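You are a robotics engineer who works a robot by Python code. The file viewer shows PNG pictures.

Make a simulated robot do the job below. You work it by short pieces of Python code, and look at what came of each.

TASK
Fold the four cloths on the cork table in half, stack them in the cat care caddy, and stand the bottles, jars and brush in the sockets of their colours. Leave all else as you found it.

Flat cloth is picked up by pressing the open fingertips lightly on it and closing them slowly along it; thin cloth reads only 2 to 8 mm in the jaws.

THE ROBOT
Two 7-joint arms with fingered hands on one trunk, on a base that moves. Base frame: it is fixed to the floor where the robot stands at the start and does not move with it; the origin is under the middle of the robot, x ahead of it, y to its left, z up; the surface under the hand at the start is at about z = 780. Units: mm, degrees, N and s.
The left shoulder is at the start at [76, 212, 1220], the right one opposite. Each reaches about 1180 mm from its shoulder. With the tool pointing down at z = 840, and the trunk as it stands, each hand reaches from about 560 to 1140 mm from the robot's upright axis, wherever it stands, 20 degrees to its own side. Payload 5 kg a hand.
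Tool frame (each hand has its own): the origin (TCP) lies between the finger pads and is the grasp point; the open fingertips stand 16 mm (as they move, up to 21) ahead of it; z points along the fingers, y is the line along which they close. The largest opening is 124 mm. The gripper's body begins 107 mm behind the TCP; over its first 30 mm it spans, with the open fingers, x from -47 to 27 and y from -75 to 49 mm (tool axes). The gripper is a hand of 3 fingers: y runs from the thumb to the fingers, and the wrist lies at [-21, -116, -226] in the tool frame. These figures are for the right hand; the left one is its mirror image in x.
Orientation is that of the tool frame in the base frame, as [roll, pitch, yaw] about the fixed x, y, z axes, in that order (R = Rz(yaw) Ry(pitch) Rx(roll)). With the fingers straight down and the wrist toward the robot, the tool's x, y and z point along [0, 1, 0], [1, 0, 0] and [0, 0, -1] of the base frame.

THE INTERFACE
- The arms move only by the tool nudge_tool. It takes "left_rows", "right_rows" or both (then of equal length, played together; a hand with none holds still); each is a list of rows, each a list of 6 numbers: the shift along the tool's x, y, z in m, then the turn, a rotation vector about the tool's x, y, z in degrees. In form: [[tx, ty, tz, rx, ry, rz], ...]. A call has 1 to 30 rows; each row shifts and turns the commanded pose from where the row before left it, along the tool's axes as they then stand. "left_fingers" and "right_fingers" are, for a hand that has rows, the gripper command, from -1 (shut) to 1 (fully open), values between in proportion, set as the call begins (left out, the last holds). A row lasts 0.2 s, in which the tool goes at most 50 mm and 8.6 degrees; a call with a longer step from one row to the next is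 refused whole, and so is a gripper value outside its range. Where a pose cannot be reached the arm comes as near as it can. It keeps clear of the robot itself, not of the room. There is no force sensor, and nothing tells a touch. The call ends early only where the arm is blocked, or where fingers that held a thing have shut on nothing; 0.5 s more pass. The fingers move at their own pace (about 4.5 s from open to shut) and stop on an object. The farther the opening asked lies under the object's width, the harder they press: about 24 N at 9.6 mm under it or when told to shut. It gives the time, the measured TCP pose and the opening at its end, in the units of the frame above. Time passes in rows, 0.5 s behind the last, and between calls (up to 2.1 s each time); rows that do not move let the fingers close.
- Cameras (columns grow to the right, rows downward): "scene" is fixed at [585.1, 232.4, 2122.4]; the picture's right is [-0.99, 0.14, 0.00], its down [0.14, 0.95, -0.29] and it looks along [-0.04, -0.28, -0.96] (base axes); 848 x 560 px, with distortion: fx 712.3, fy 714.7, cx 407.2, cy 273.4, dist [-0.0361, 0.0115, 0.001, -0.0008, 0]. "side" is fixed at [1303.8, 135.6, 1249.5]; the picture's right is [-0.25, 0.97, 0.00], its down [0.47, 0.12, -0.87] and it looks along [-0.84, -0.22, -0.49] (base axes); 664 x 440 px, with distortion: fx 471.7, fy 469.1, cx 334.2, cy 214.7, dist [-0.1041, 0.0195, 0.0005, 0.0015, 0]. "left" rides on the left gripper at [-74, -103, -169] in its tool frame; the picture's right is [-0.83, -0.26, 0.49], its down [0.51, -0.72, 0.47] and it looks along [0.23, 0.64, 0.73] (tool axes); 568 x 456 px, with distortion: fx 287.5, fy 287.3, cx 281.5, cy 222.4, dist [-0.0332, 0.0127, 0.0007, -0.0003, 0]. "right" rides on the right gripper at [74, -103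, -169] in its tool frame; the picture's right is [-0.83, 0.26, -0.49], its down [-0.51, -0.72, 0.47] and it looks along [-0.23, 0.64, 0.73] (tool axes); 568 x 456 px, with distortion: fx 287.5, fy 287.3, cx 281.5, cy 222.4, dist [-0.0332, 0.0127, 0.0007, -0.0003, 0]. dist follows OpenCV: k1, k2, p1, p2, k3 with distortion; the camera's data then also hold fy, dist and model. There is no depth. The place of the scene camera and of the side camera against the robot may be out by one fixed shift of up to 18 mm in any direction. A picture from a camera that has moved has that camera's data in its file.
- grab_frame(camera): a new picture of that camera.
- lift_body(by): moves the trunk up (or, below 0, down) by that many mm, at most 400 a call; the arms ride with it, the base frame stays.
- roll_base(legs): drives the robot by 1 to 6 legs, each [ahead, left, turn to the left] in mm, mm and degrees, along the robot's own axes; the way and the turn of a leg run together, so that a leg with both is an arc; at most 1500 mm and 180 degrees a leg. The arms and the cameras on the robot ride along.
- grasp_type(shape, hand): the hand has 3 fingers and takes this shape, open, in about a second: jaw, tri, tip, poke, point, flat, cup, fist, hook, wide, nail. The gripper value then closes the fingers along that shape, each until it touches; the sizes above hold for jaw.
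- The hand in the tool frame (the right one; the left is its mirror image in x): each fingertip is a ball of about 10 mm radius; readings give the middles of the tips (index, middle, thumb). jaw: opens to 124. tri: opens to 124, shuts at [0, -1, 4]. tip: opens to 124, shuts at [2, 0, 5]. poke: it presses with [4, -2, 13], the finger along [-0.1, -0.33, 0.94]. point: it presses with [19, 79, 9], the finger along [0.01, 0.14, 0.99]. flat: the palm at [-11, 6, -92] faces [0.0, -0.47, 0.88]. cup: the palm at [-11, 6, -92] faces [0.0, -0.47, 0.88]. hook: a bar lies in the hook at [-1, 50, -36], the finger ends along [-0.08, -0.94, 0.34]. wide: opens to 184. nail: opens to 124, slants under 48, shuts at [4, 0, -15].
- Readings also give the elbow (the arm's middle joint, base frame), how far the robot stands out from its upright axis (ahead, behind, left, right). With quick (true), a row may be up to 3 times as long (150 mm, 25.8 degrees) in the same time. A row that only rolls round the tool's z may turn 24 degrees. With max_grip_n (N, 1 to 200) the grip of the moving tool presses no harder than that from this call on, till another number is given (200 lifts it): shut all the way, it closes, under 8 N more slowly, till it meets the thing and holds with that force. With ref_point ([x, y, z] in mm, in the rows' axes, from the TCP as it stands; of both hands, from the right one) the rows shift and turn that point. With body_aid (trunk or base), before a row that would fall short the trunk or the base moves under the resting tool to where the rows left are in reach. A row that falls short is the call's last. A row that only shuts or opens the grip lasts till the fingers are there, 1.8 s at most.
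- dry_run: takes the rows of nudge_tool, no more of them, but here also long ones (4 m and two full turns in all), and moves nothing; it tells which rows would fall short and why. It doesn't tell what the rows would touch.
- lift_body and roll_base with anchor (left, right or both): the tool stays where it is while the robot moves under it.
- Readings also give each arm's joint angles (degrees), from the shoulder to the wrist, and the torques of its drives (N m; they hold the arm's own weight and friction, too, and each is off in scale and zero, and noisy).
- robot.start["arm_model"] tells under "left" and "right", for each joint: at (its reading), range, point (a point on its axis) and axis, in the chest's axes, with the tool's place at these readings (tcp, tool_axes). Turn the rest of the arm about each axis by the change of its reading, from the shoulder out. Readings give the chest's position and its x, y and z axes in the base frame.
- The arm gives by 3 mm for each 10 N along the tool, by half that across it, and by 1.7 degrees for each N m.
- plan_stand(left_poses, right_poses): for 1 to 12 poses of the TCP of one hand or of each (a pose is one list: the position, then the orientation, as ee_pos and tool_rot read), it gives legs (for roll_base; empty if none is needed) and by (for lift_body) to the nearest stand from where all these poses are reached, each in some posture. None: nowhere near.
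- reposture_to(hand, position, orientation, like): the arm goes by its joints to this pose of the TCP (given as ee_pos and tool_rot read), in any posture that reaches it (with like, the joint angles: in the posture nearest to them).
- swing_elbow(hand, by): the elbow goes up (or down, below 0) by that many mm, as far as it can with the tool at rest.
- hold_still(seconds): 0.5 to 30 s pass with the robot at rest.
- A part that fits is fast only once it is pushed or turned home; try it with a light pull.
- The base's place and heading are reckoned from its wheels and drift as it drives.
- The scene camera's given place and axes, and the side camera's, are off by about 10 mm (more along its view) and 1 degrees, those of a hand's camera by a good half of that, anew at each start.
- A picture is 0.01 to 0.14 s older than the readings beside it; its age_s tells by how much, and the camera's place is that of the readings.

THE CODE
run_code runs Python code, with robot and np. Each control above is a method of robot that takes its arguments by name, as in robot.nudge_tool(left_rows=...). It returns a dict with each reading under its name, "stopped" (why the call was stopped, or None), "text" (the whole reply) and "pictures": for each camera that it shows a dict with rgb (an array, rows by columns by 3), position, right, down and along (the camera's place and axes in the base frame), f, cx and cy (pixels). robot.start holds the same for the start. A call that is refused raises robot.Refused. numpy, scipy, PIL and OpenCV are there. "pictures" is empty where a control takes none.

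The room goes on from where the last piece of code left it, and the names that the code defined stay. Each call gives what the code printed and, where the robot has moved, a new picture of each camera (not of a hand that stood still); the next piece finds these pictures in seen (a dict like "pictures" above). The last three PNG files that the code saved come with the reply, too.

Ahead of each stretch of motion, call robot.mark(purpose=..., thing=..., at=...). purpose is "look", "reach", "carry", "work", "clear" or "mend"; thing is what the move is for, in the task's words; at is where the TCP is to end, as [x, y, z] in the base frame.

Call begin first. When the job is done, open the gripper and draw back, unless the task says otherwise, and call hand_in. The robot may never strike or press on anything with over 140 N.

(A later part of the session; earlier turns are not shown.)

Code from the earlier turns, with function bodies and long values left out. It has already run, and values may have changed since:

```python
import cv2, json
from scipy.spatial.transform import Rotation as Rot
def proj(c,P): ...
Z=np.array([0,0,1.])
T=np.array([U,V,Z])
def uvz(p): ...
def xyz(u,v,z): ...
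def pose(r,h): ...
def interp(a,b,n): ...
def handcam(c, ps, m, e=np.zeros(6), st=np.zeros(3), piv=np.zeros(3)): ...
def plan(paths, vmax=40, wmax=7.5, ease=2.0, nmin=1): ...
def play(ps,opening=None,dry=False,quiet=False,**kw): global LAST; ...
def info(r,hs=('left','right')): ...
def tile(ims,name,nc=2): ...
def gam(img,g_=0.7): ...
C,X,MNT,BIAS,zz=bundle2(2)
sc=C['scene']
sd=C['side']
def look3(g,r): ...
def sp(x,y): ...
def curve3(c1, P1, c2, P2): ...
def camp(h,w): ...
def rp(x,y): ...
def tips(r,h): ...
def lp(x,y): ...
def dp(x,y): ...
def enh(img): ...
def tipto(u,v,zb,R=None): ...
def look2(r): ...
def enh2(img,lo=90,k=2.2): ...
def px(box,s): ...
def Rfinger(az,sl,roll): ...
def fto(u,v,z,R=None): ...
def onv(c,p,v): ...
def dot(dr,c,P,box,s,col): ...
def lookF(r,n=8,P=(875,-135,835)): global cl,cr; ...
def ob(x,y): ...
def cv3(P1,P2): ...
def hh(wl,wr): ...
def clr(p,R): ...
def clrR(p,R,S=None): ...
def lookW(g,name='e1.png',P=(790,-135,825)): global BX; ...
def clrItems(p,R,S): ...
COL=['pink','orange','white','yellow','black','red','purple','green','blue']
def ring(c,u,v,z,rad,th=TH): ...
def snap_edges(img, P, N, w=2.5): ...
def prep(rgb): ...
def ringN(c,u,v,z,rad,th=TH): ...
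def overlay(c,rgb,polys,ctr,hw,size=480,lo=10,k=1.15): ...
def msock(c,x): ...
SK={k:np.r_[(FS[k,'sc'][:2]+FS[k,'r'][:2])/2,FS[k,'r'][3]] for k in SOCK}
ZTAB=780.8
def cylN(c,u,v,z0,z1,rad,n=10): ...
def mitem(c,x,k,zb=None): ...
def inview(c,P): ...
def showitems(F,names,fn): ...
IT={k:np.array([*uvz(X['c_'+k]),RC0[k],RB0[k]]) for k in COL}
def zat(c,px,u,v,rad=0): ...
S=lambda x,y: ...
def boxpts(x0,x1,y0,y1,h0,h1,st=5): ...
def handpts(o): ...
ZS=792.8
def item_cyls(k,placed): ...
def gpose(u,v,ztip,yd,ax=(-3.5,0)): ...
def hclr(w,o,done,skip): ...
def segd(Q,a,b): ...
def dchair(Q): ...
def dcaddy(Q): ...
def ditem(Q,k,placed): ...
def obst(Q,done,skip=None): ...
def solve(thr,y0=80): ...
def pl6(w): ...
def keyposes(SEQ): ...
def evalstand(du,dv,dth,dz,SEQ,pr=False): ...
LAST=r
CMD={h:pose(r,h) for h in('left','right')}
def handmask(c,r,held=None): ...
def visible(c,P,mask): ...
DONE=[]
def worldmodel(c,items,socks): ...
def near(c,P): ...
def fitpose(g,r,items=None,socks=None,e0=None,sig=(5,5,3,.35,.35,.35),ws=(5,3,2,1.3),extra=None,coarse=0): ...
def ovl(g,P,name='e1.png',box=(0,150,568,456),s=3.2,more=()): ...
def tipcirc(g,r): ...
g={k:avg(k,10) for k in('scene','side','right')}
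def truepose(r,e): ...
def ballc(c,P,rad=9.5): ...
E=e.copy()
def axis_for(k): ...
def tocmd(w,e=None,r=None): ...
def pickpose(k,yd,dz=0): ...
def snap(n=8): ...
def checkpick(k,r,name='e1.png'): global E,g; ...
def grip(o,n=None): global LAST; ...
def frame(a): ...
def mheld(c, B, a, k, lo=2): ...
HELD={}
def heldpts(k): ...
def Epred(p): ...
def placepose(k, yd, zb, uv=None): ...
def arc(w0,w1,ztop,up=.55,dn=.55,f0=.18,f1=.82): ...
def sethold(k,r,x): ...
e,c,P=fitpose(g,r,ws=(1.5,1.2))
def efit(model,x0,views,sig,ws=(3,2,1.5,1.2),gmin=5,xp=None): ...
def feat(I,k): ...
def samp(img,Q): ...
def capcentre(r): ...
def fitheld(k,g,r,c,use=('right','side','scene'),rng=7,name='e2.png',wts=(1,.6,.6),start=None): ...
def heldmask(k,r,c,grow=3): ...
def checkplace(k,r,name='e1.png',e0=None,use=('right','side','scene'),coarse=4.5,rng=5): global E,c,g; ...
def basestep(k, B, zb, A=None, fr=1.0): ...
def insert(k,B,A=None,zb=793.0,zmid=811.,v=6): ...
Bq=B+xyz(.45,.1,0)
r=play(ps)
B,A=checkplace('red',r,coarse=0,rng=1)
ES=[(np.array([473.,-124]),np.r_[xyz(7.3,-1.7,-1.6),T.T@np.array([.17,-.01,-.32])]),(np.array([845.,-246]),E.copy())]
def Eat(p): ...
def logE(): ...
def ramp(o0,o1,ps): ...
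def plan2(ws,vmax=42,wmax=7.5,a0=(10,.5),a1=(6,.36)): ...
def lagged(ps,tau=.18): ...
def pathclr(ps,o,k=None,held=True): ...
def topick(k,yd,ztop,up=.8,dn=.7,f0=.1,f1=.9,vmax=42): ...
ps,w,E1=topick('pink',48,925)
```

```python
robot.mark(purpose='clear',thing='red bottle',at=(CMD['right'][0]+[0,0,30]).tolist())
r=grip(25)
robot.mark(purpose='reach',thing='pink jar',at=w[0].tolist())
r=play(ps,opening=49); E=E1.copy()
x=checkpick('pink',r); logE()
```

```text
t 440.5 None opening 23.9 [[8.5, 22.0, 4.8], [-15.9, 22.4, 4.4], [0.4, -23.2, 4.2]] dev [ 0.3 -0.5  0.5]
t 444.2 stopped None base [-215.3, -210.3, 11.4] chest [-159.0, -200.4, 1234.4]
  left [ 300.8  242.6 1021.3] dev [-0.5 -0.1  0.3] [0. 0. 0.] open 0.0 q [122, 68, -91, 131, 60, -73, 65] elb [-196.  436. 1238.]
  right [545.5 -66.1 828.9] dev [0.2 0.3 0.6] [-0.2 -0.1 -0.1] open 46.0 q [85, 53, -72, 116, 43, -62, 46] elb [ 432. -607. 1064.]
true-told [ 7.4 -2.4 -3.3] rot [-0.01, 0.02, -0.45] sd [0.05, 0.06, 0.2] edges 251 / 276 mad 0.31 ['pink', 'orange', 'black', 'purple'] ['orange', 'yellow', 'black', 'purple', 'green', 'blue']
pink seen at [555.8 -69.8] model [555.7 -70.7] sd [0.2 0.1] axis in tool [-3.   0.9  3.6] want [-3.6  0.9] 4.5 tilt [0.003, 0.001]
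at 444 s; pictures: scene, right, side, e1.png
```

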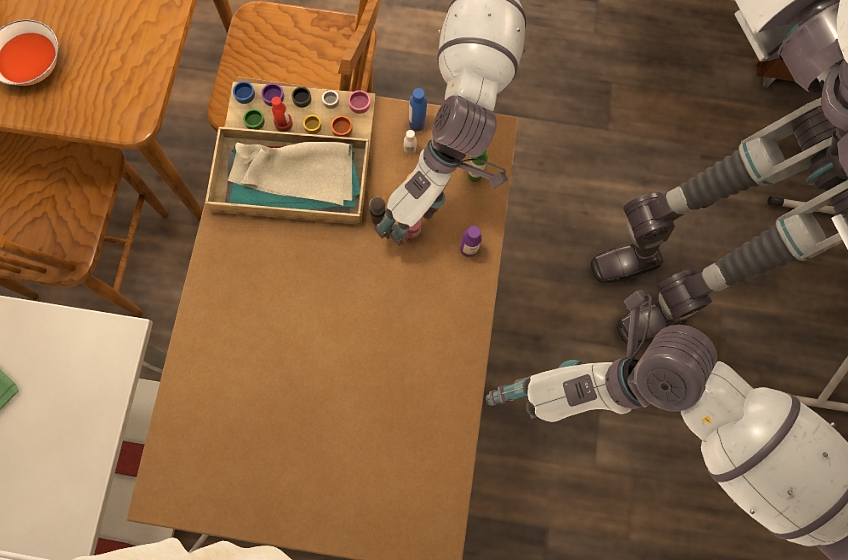

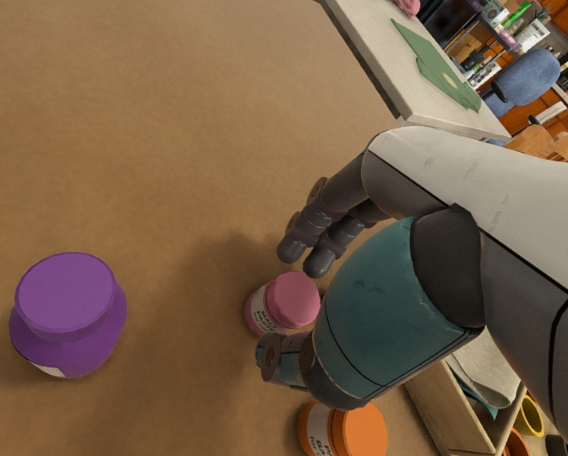

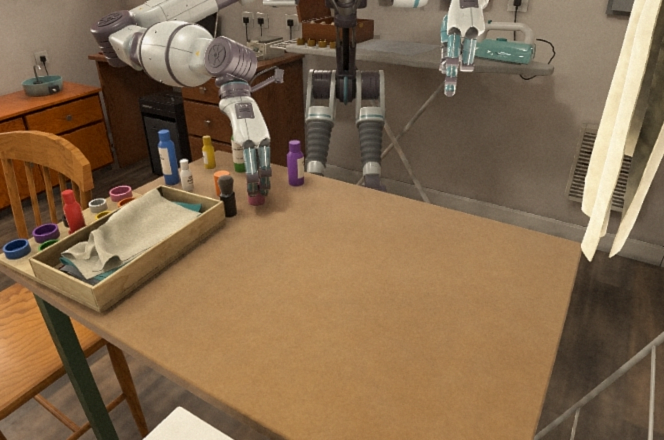

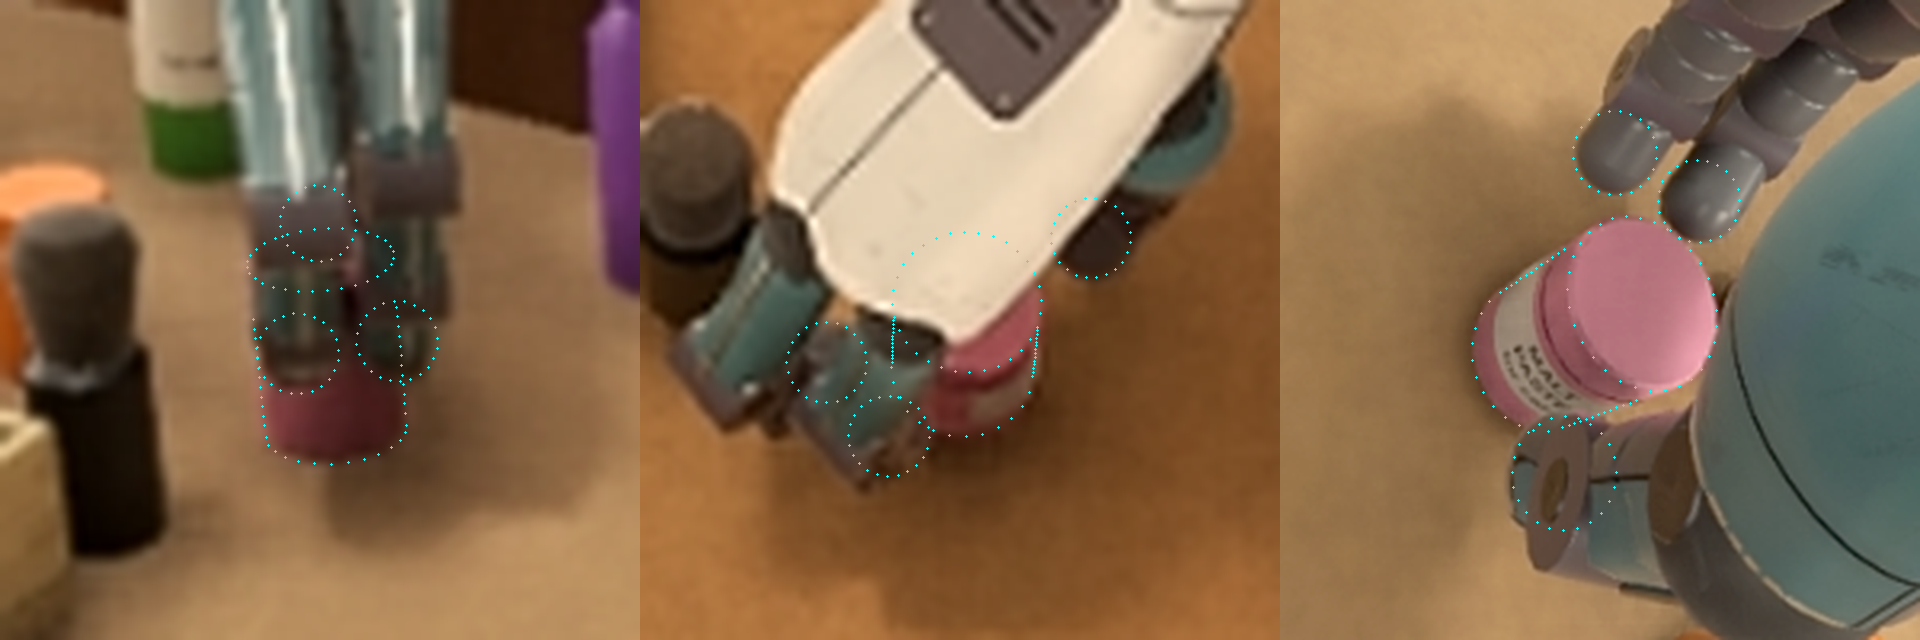

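```python
def afterclose(k,r,x,name='e2.png',use=('right','side','scene')):
    global g,c
    g=snap(); c=handcam(g['right'],pose(r,'right'),MNT['right'],E); sethold(k,r,x); return fitheld(k,g,r,c,name=name,rng=5,use=use)
def toplace(k,yd,ztop,zb=820,up=.7,dn=.6,f0=.12,f1=.88,vmax=38,via=None):
    wt=placepose(k,yd,zb); e=Eat(wt[0]); w=tocmd(wt,e); ws=arc(CMD['right'],w,ztop,up,dn,f0,f1)
    if via is not None:
        m=interp(ws[1],ws[2],2)[0]; ws.insert(2,(m[0]+xyz(*via),m[1]))
    return plan2(ws,vmax,a0=(8,.5),a1=(8,.4)),w,e
r=grip(0,10)
B,A=afterclose('pink',r,x)
for zt in(900,915,930):
    ps,w,E1=toplace('pink',14,zt); print(zt); pathclr(ps,32,'pink')
```

```text
t 445.9 None opening 30.4 [[7.7, 23.2, 4.4], [-14.8, 25.1, 4.3], [-0.2, -24.6, 4.1]] dev [ 0.3  0.4 -0. ]
pink coarse (np.float64(1.0), np.float64(-1.0)) base in tool [-2.4  0.8 43.5] cap [-4.3  1.1] tips say [-5.5  0.8] sd [0.22, 0.33, 0.5, 0.34, 0.42] 
 lean deg (u,v) [ 2.2 -1.5] base [555.4 -69.3 781.5] off socket [-148.2  250.8]
900
cmd 14 18bla 18bla 18bla 17bla 19*bla 20bla 30*ora 27*cad 21*cad 26blu 29blu 18cha 17cha 17cha
lag 32 18bla 18bla 18bla 18bla 18bla 18bla 17bla 15bla 11bla 9bla 14bla 16bla 18bla 21bla 26*ora 35*ora 29*cad 25*cad 21*cad 23*cad 25blu 26blu 26blu 26blu 26blu 24cha 21cha 19cha 18cha 17cha 17cha 17cha
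915
cmd 14 18bla 18bla 18bla 25bla 23*bla 24*bla 40*ora 42*whi 31*cad 33blu 41blu 20cha 17cha 17cha
lag 32 18bla 18bla 18bla 18bla 18bla 18bla 18bla 19bla 18bla 19bla 23*bla 19*bla 21*bla 28*bla 37bla 41*ora 44*cad 39*cad 33*cad 31*cad 32blu 34blu 37blu 35blu 32blu 26cha 22cha 20cha 18cha 18cha 17cha 17cha
930
cmd 15 18bla 18bla 18bla 25bla 30*bla 28*bla 42*bla 55*whi 46*cad 37blu 42blu 36cha 17cha 17cha 17cha
lag 34 18bla 18bla 18bla 18bla 18bla 18bla 18bla 20bla 21bla 25bla 27*bla 24*bla 24*bla 28*bla 36*bla 46*bla 56*ora 51*whi 48*whi 45*cad 39blu 37blu 39blu 41blu 44blu 36cha 27cha 22cha 19cha 18cha 18cha 17cha 17cha 17cha
at 446 s; pictures: scene, right, side, e2.png
```

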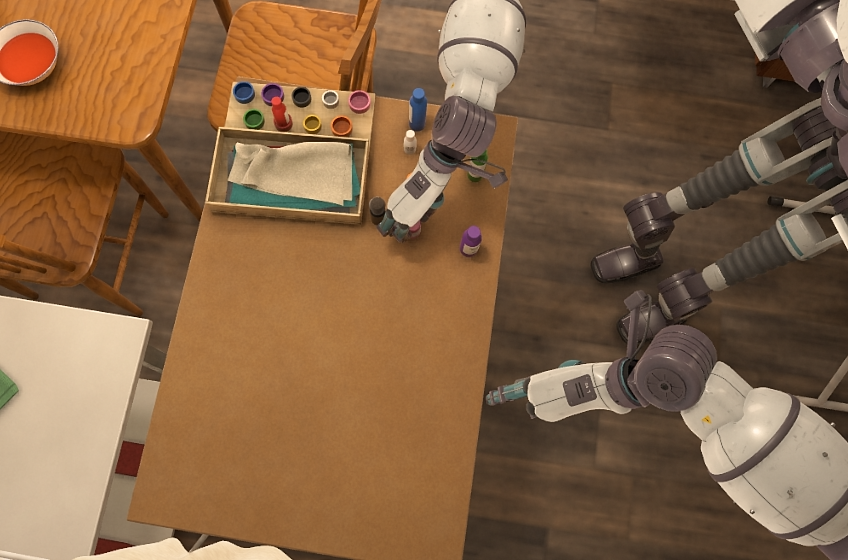

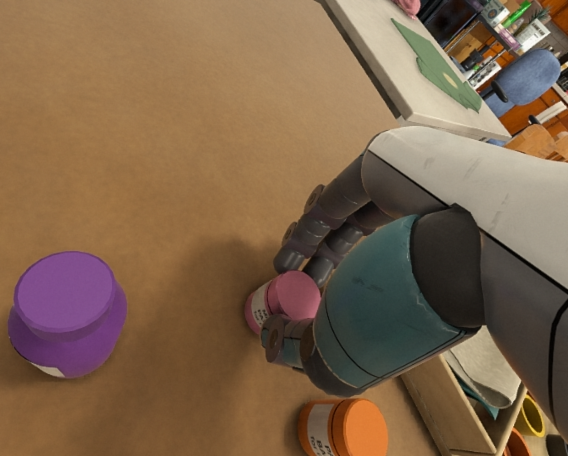

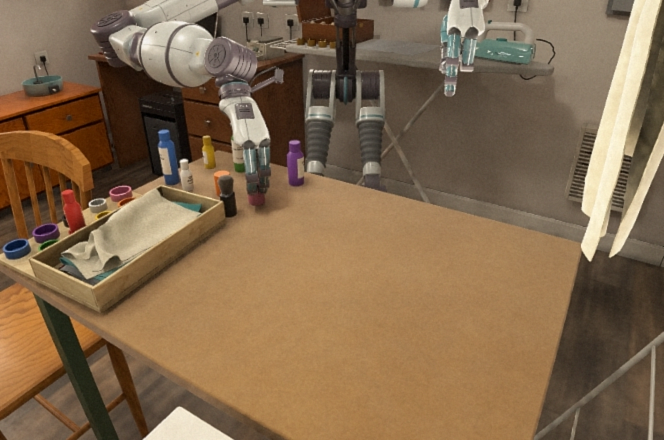

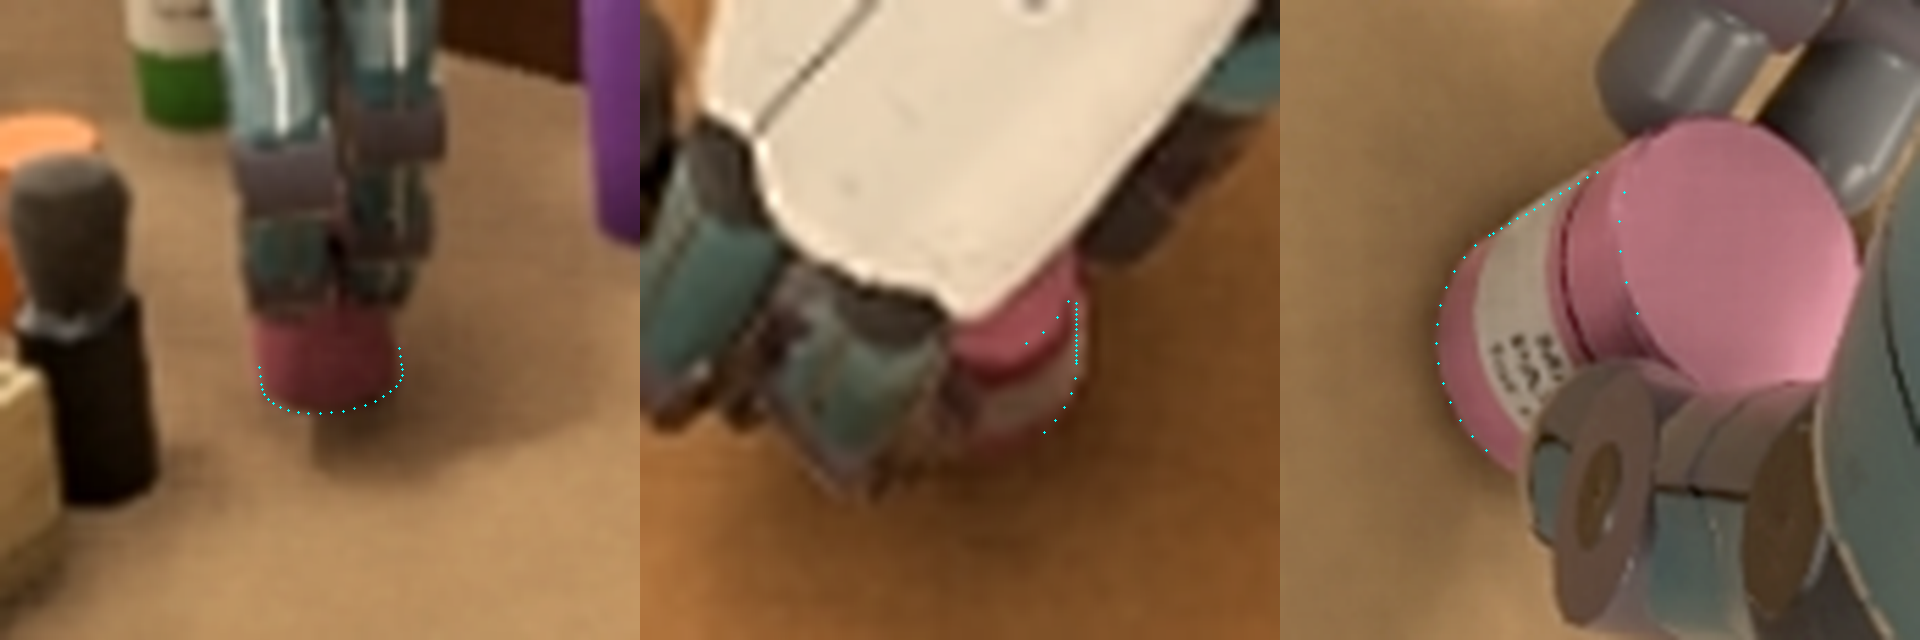

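```python
def thumbmask(c,r):
    m=np.zeros((456,568),np.uint8); cv2.fillPoly(m,[np.array([(568,150),(400,215),(345,250),(322,285),(312,320),(298,345),(300,378),(330,404),(372,399),(485,335),(568,456)],np.int32)],1); p,R=pose(r,'right'); c0=handcam(c,(p,R),MNT['right'])
    t=np.array(r['right_fingertips'][2],float); k=t+[0,-14,-22]; b=np.array([5,-55,-70.])
    for q,rr in [(t,12)]+[(t+(k-t)*s,12+3*s) for s in(.5,1)]+[(k+(b-k)*s,15) for s in(.25,.5,.75,1)]:
        P=p+R@q; x,y=proj(c0,P)[0]; cv2.circle(m,(int(x),int(y)),int(rr*287/((P-c0['position'])@c0['along'])+1),1,-1)
    return m
def fitheld(k,g,r,c,use=('right','side','scene'),rng=7,name='e2.png',wts=(1,.6,.6),start=None,hide=None):
    p,R=truepose(r,E); mask=handmask(g['right'],r); tm=thumbmask(g['right'],r); b0,a0=HELD['b'],HELD['a']; cap0=b0+a0*(4.5-b0[2])/a0[2]
    def ba(x): b=np.array(x[:3]); a=np.array([x[3],x[4],4.5])-b; return b,a/np.linalg.norm(a)
    def BA(x): b,a=ba(x); return p+R@b,R@a
    x0=np.r_[b0,cap0[:2]]
    if start is not None: x0[:2]=start
    cams={'right':c,'side':sd,'scene':sc}; vs=[];oks={}
    for n in use:
        wt=wts[('right','side','scene').index(n)]; cc=cams[n]; P=mheld(cc,*BA(x0),k)[0]
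        if n=='right': ok=np.r_[visible(cc,P[:48],mask),visible(cc,P[48:],tm)]
        else:
            hp=proj(cc,p+handpts(r['right_opening'])@R.T); ok=np.min(np.linalg.norm(P[:,None]-hp[None],axis=2),1)>2.2
            for j in DONE:
                if np.linalg.norm(uvz(cc['position'])[:2]-SK[j][:2])<np.linalg.norm((cc['position']-BA(x0)[0])[:2]):
                    hull=cv2.convexHull(mheld(cc,xyz(*SK[j][:2],ZS),Z,j)[0].astype(np.float32)); ok&=np.array([cv2.pointPolygonTest(hull,(float(a),float(b)),True)<-1.5 for a,b in P])
        oks[id(cc)]=ok; vs.append((cc,prep(gam(g[n]['rgb']) if n=='right' else g[n]['rgb']),wt))
    f=lambda cc,x:[a[oks[id(cc)]] for a in mheld(cc,*BA(x),k)]
    def inout(cc,im,x,d):
        P,N=mheld(cc,*BA(x),k); ctr=np.r_[np.tile(P[:48].mean(0),(48,1)),np.tile(P[-32:].mean(0),(len(P)-48,1))]; N=N*np.sign(((P-ctr)*N).sum(1))[:,None]; ok=oks[id(cc)]
        return feat(samp(im,(P-N*d)[ok]),k),feat(samp(im,(P+N*d)[ok]),k)
    cols=[np.median(inout(cc,im,x0,4 if cc is c else 2.5)[0],0) if oks[id(cc)].any() else None for cc,im,_ in vs]
    def score(x):
        s=0
        for (cc,im,wt),col in zip(vs,cols):
            if col is not None: a,b=inout(cc,im,x,1); s+=wt*np.clip(np.linalg.norm(b-col,axis=1)-np.linalg.norm(a-col,axis=1),-.1,.3).sum()
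        return s
    x=x0.copy(); gr=lambda n,st=1:[(a,b) for a in np.arange(-n,n+.1,st) for b in np.arange(-n,n+.1,st)]
    if rng:
        if k!='black': x=max((x+[a,b,a*0,a,b] for a,b in gr(min(rng,3))),key=score)
        x=max((x+[a,b,0,0,0] for a,b in gr(rng)),key=score)
    xc=x.copy(); x,s=efit(f,x,vs,[3,3,.8,1.5,1.5],ws=(1.5,1.2,1))
    HELD['b'],HELD['a']=ba(x); B,A=BA(x)
    print(k,'coarse',(xc-x0).round(1).tolist(),'base in tool',x[:3].round(1),'cap',x[3:].round(1),'tips say',capcentre(r).round(1),'sd',s.round(2).tolist(),'\n lean deg (u,v)',np.degrees(T@A)[:2].round(1),'base',uvz(B).round(1),'off socket',(uvz(B)[:2]-SK[k][:2]).round(1))
    Q=B+A*18; skp=lambda cc:[msock(cc,[*SK[k][:2],808.8,SK[k][2],3.5])[0][:48]] if near(cc,xyz(*SK[k][:2],809)) else []
    tile([overlay(cc,im_,[f(cc,x)[0] if id(cc) in oks else mheld(cc,B,A,k)[0]]+skp(cc),proj(cc,Q+(A*20 if cc is c else 0))[0],hw,640) for cc,im_,hw in((sd,g['side']['rgb'],38),(sc,g['scene']['rgb'],28),(c,gam(g['right']['rgb']),60))],name,3)
    return B,A
sethold('pink',r,x); B,A=fitheld('pink',g,r,c,rng=2,name='e1.png')
ps,w,E1=toplace('pink',14,915); pathclr(ps,32,'pink'); print(play(ps,dry=True))
```

```text
pink coarse [0.0, 1.0, 0.0, 1.0, 0.0] base in tool [-2.9  1.3 43.6] cap [-1.8  0.5] tips say [-5.5  0.8] sd [0.21, 0.33, 0.46, 0.3, 0.38] 
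 lean deg (u,v) [-2.1  0.2] base [556.1 -69.3 781.5] off socket [-147.5  250.8]
cmd 14 18bla 18bla 18bla 25bla 22*bla 24*bla 39*ora 41*whi 31*cad 33blu 42blu 18cha 14cha 13cha
lag 32 18bla 18bla 18bla 18bla 18bla 18bla 18bla 19bla 18bla 19bla 23*bla 19*bla 21*bla 28*bla 37*ora 40*ora 44*cad 39*cad 33*cad 31*cad 32blu 34blu 38blu 39blu 32cha 24cha 19cha 17cha 15cha 14cha 14cha 14cha
dry 14 every row is in reach
True
at 446 s; pictures: scene, side, e1.png
```

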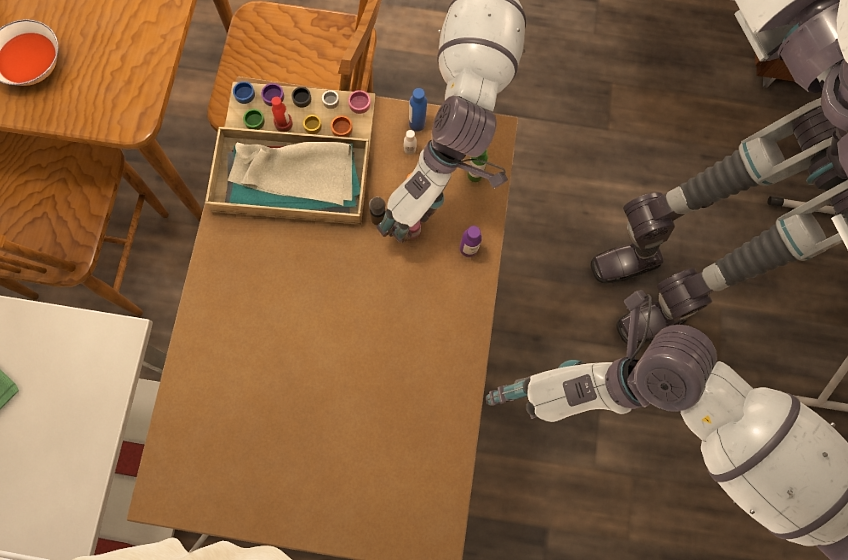

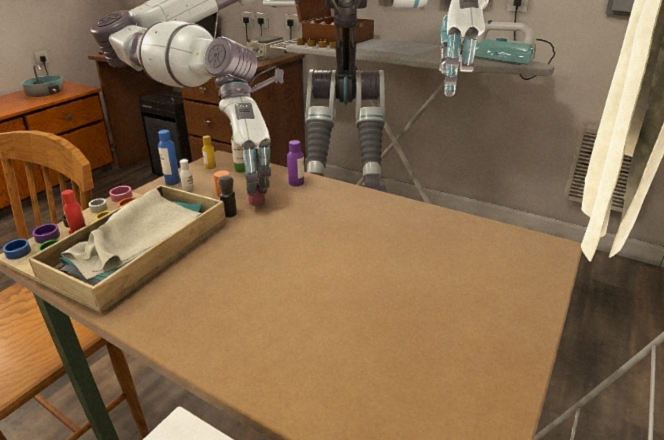

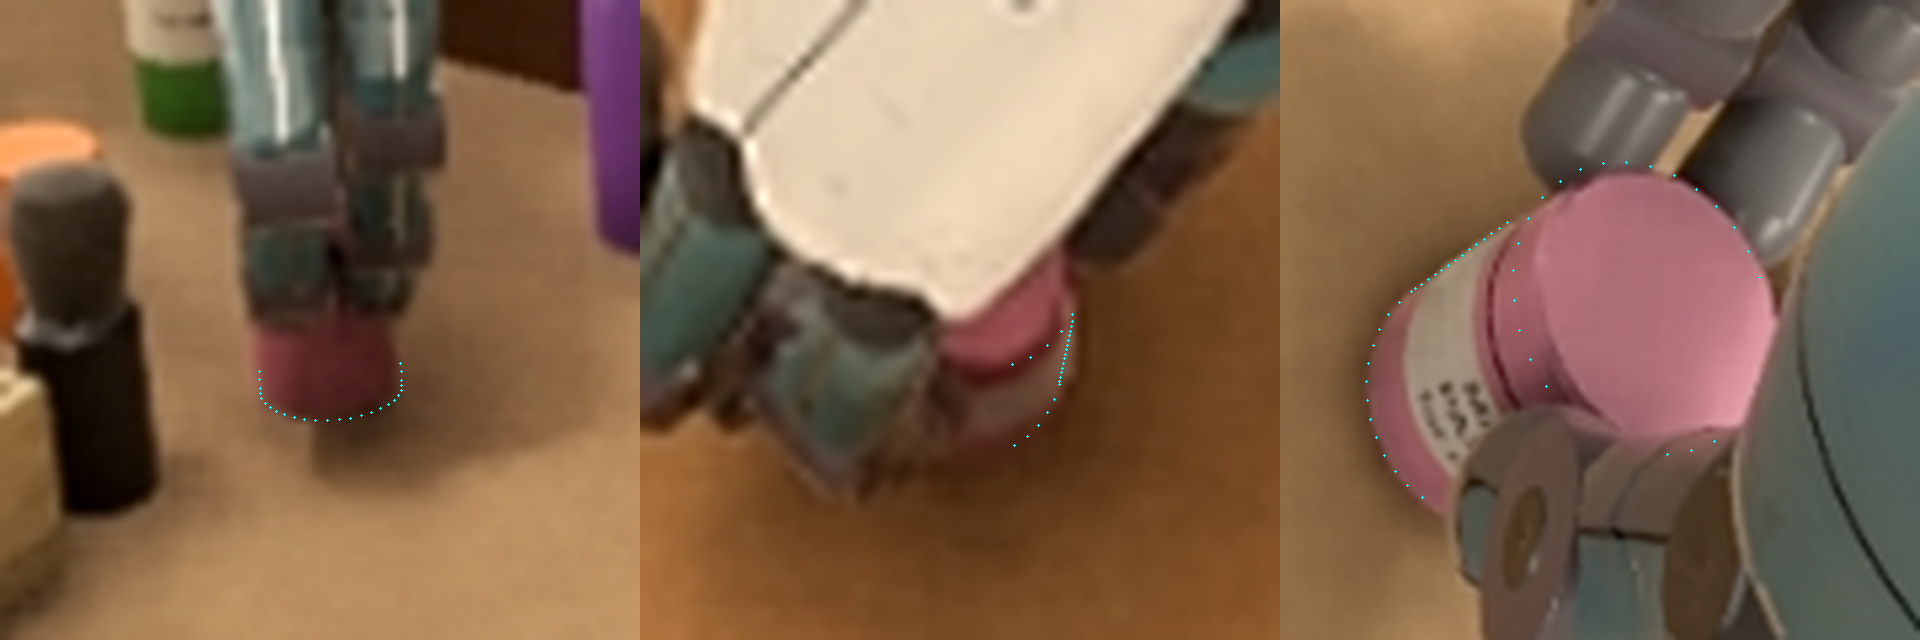

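```python
RTOP={k:IT[k][3]-.3 for k in COL}; RTOP.update(pink=16.3,orange=15.3)
def mheld(c,B,a,k,lo=2):
    F=frame(a); H=IT[k][2]-ZTAB; rc=RTOP[k]; rb=IT[k][4]; cp=F.T@(c['position']-B); L=np.hypot(*cp[:2]); an=np.arctan2(cp[1],cp[0]); parts=[]
    W=lambda rad,t,h:proj(c,B+np.c_[rad*np.cos(t),rad*np.sin(t),h+0*t]@F.T)
    def rg(rad,t,h):
        P=W(rad,t,h); D=W(rad,t+1e-3,h)-P; N=np.c_[D[:,1],-D[:,0]]; return P,N/np.linalg.norm(N,axis=1)[:,None]
    b=np.arccos(min(rb/L,.999)); hs=np.linspace(lo,(.68 if k!='black' else .52)*H,14)
    for s in(1,-1):
        P=W(rb,np.full(14,an+s*b),hs); D=P[-1]-P[0]; parts.append((P,np.tile(np.array([D[1],-D[0]])/np.linalg.norm(D),(14,1))))
    parts.append(rg(rb,an+np.linspace(-b,b,20),.6))
    if k!='black': parts.append(rg(rc,np.linspace(0,2*np.pi,32,endpoint=False),H))
    return np.vstack([p[0] for p in parts]),np.vstack([p[1] for p in parts])
sethold('pink',r,x); B,A=fitheld('pink',g,r,c,rng=2,name='e2.png')
if np.degrees(np.arccos(A[2]))<2: HELD['a']=truepose(r,E)[1].T@Z
else: raise SystemExit('lean')
ps,w,E1=toplace('pink',14,915,zb=818); pathclr(ps,32,'pink')
robot.mark(purpose='carry',thing='pink jar',at=(w[0]-[0,0,25]).tolist())
r=play(ps); print(r['right_fingertips'])
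B,A=checkplace('pink',r,e0=E1); logE()
```

```text
pink coarse [0.0, 1.0, 0.0, 1.0, 0.0] base in tool [-2.8  1.2 43.6] cap [-2.   0.8] tips say [-5.5  0.8] sd [0.21, 0.32, 0.48, 0.24, 0.3] 
 lean deg (u,v) [-1.4  0.4] base [556.  -69.3 781.4] off socket [-147.6  250.8]
cmd 14 18bla 18bla 18bla 25bla 22*bla 24*bla 39*ora 41*whi 31*cad 32blu 41blu 18cha 15cha 15cha
lag 32 18bla 18bla 18bla 18bla 18bla 18bla 18bla 19bla 18bla 19bla 23*bla 19*bla 21*bla 28*bla 37*ora 41*ora 44*cad 39*cad 33*cad 31*cad 31blu 34blu 37blu 36blu 32cha 24cha 20cha 18cha 17cha 16cha 16cha 15cha
t 449.1 stopped None base [-215.3, -210.4, 11.4] chest [-158.8, -200.6, 1233.7]
  left [ 300.9  242.3 1021.5] dev [-0.4 -0.4  0.5] [0.  0.1 0. ] open 0.0 q [122, 68, -91, 131, 60, -73, 65] elb [-196.  436. 1238.]
  right [ 697.6 -315.5  865.1] dev [ 0.7 -0.6  0.3] [0.1 0.  0. ] open 28.5 q [85, 74, -67, 110, 47, -62, 59] elb [ 365. -743. 1144.]
[[9.3, 23.0, 5.3], [-16.6, 25.4, 3.4], [-0.2, -24.6, 4.1]]
true-told [ 4.6 -3.3 -2.1] rot [-0.29, -0.14, -0.22] sd [0.18, 0.25, 0.56] edges 344 / 396 mad 0.10 [] ['pink', 'orange', 'white', 'yellow', 'black', 'purple', 'green', 'blue']
pink coarse [0.0, 0.0, 0.0, 0.0, 0.0] base in tool [-3.4  1.  43.4] cap [-2.4  1.5] tips say [-5.8  1.3] sd [0.2, 0.3, 0.43, 0.24, 0.25] 
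 lean deg (u,v) [0.3 1.7] base [ 704.1 -321.9  819.6] off socket [ 0.5 -1.8]
at 449 s; pictures: scene, right, side, e2.png, e3.png, e1.png
```

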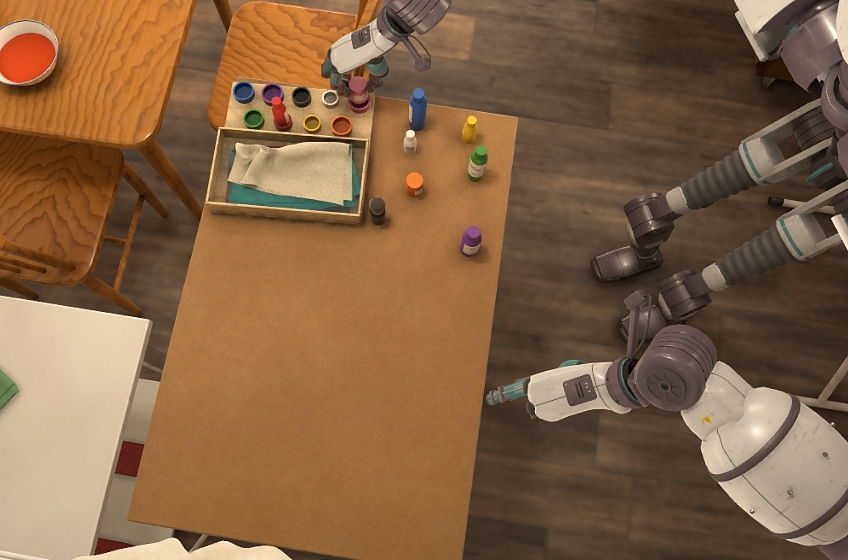

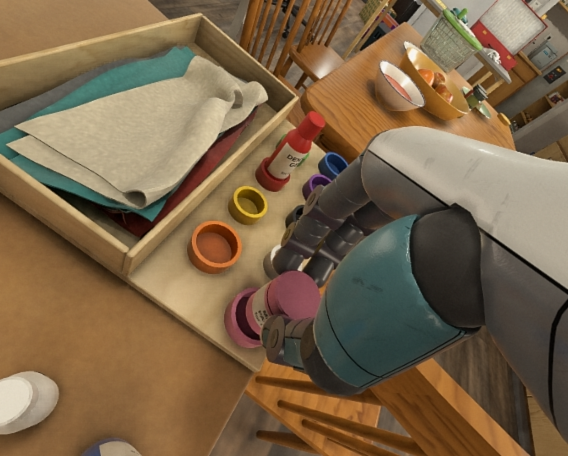

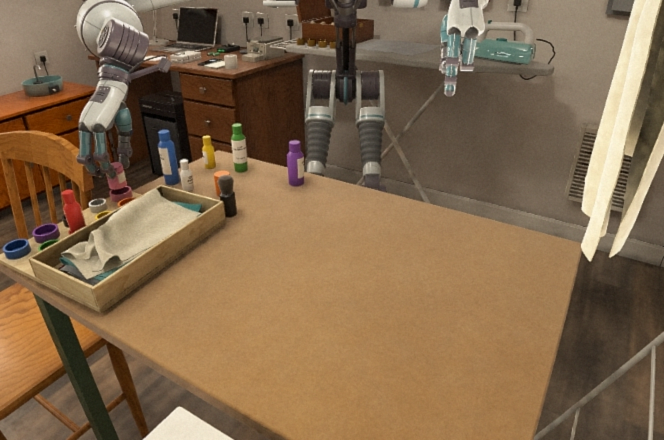

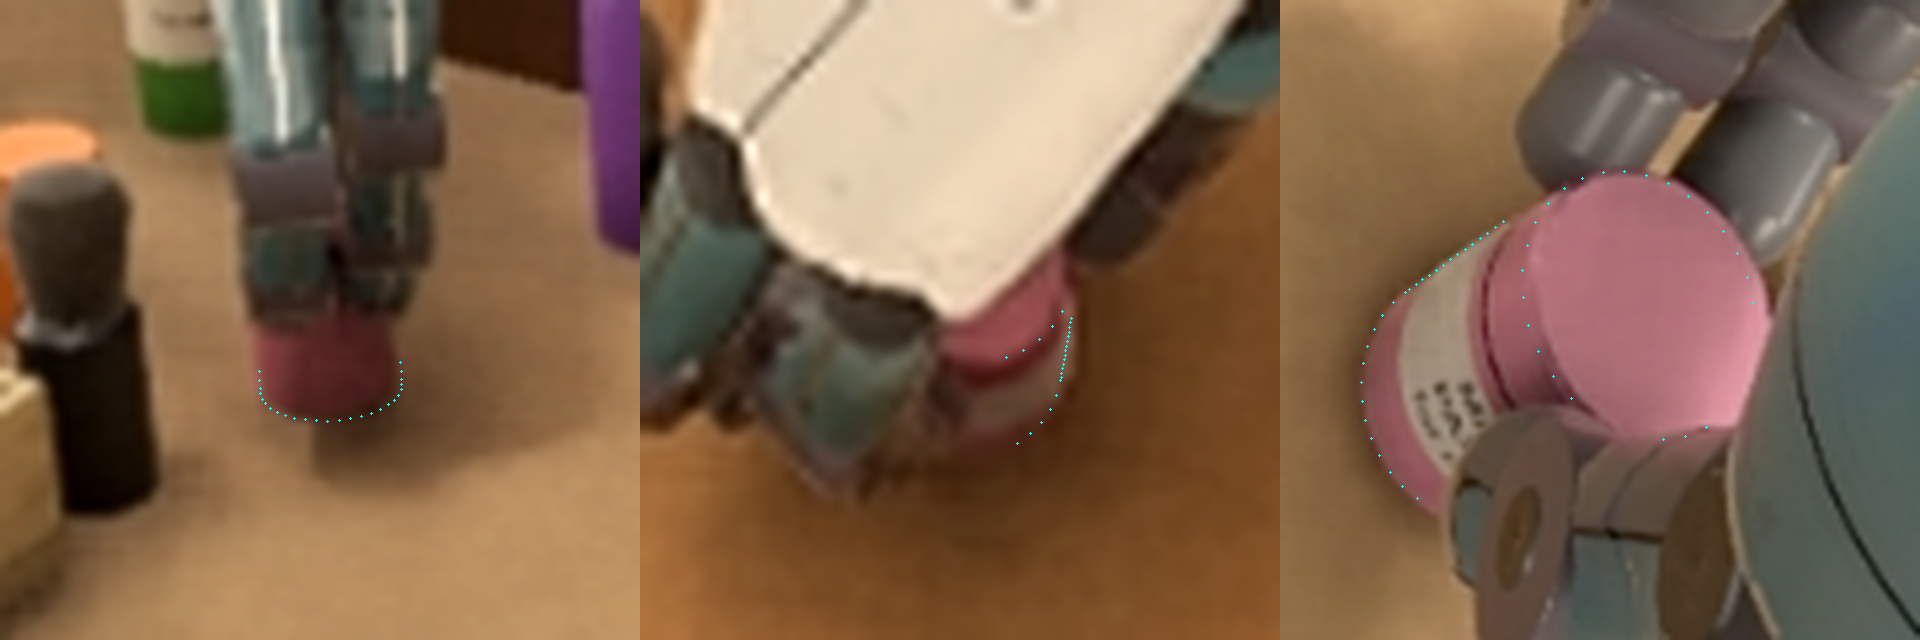

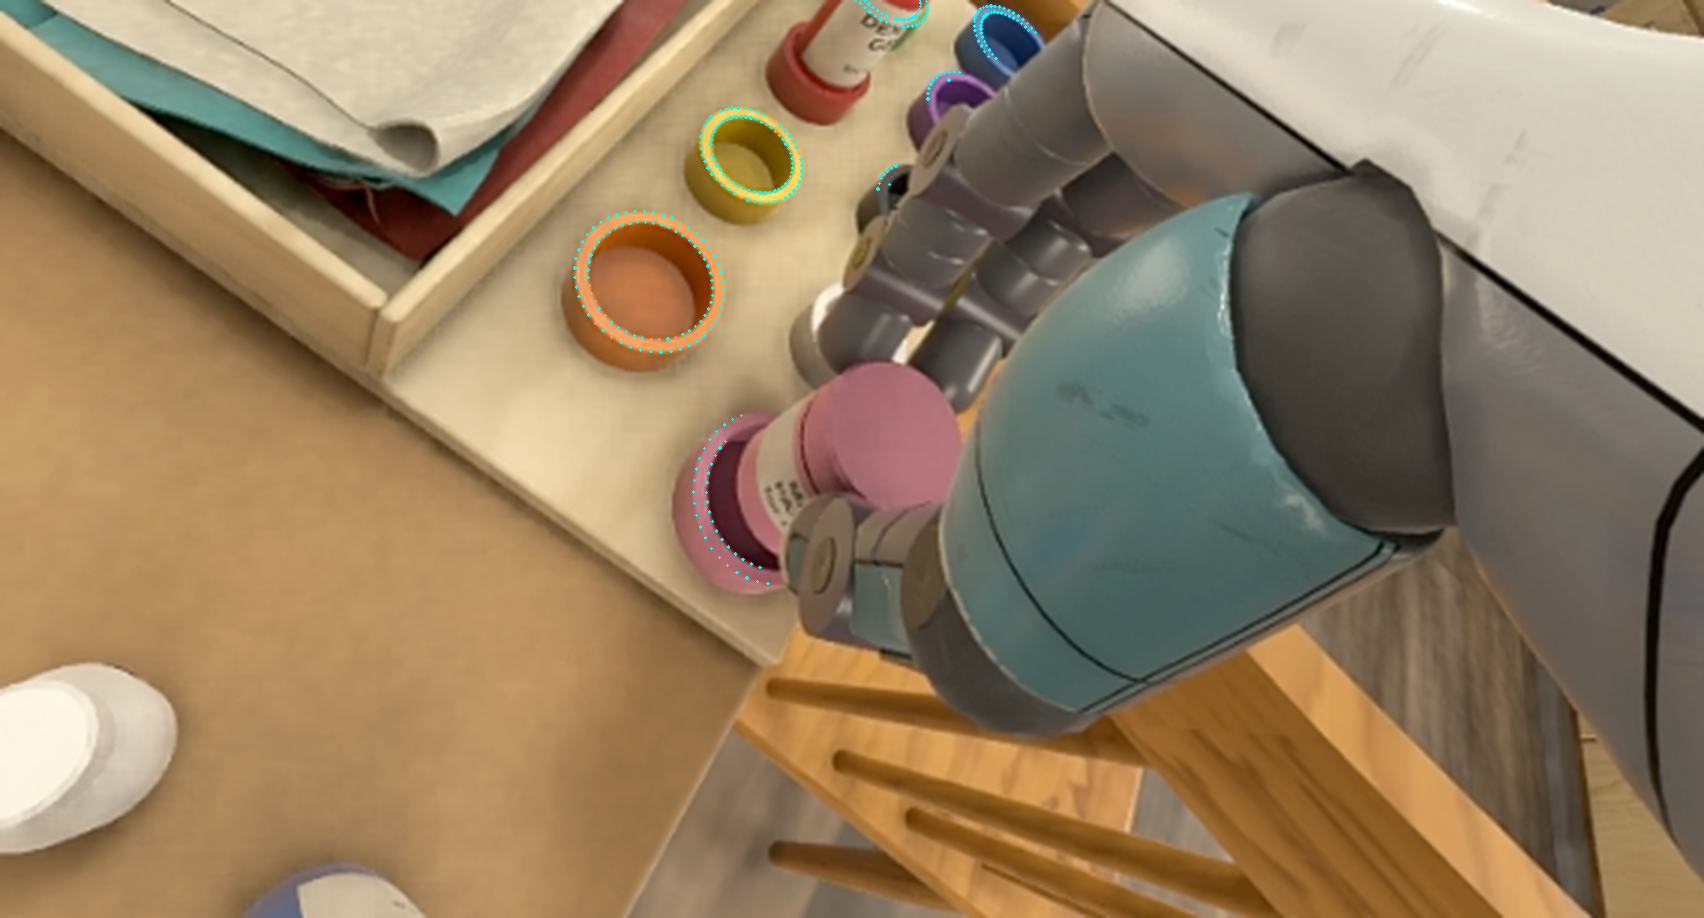

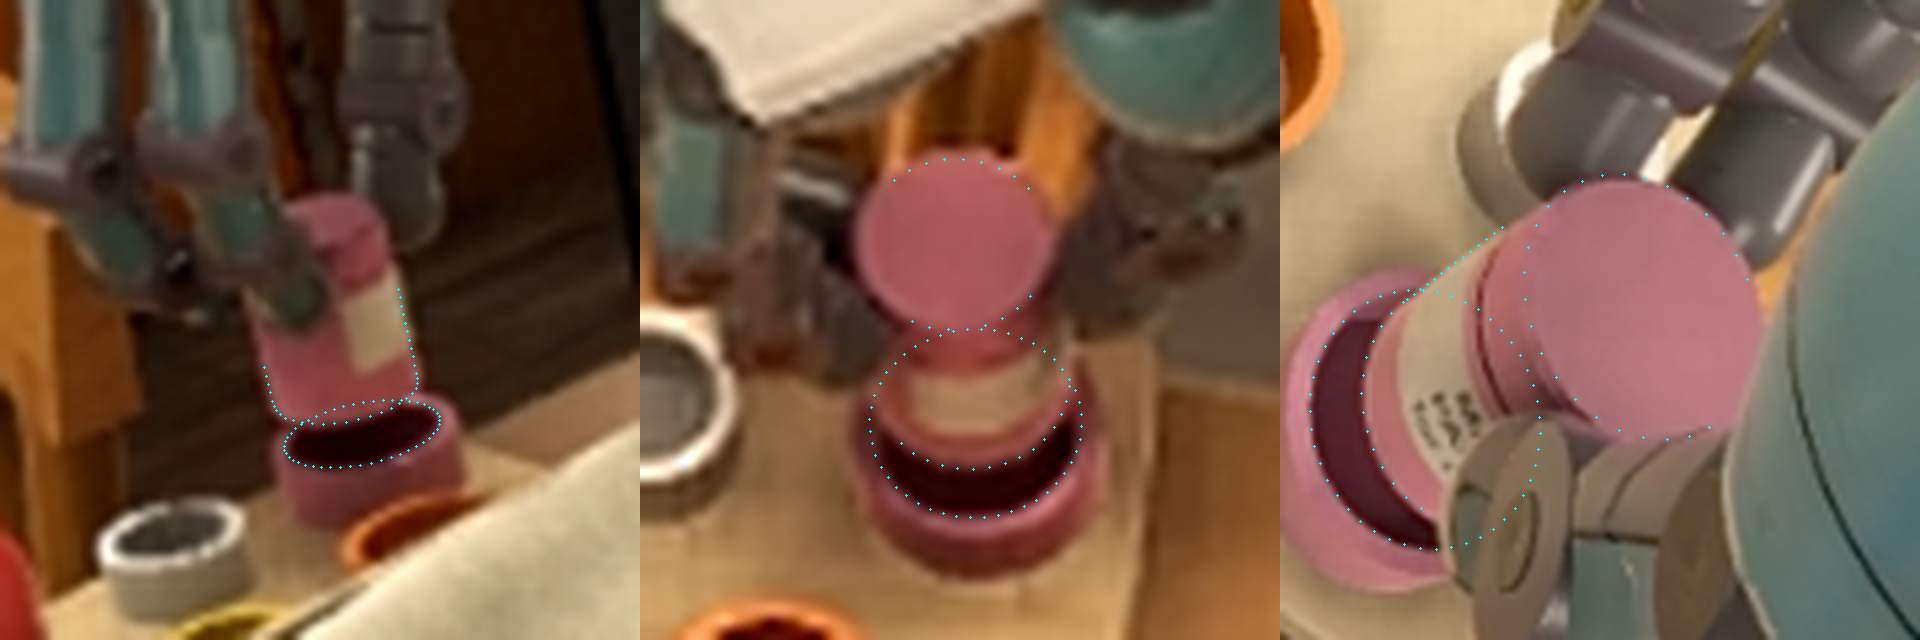

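```python
def checkin(k,r,name='e1.png'):
    global g,c,E
    g=snap(8); c=handcam(g['right'],pose(r,'right'),MNT['right'],E); p,R=truepose(r,E); B=p+R@HELD['b']; A=R@HELD['a']
    print('base by hand pose',uvz(B).round(1),(uvz(B)[:2]-SK[k][:2]).round(1),'dev',uvz(pose(r,'right')[0]-CMD['right'][0]).round(1),r['right_fingertips'],r['right_joint torques'])
    Q=B+A*30; sk=lambda cc:msock(cc,[*SK[k][:2],808.8,SK[k][2],3.5])[0][48:]
    tile([overlay(cc,im_,[mheld(cc,B,A,k,lo=20)[0][np.r_[0:28,48:(48 if k=='black' else 80)]],sk(cc)],proj(cc,Q)[0],hw,640) for cc,im_,hw in((sd,g['side']['rgb'],38),(sc,g['scene']['rgb'],28),(c,gam(g['right']['rgb']),64))],name,3)
ps=insert('pink',B,zb=792.8,zmid=811.5)
r=play(ps,quiet=True); checkin('pink',r)
```

```text
base by hand pose [ 702.9 -319.2  793.3] [-0.7  0.9] dev [-0.   0.4  0.8] [[9.3, 23.0, 5.3], [-16.6, 25.4, 3.4], [-0.2, -24.6, 4.1]] [22.63, 18.09, 16.09, 5.6, -0.83, 0.55, 0.18]
at 451 s; pictures: scene, right, side, e1.png
```

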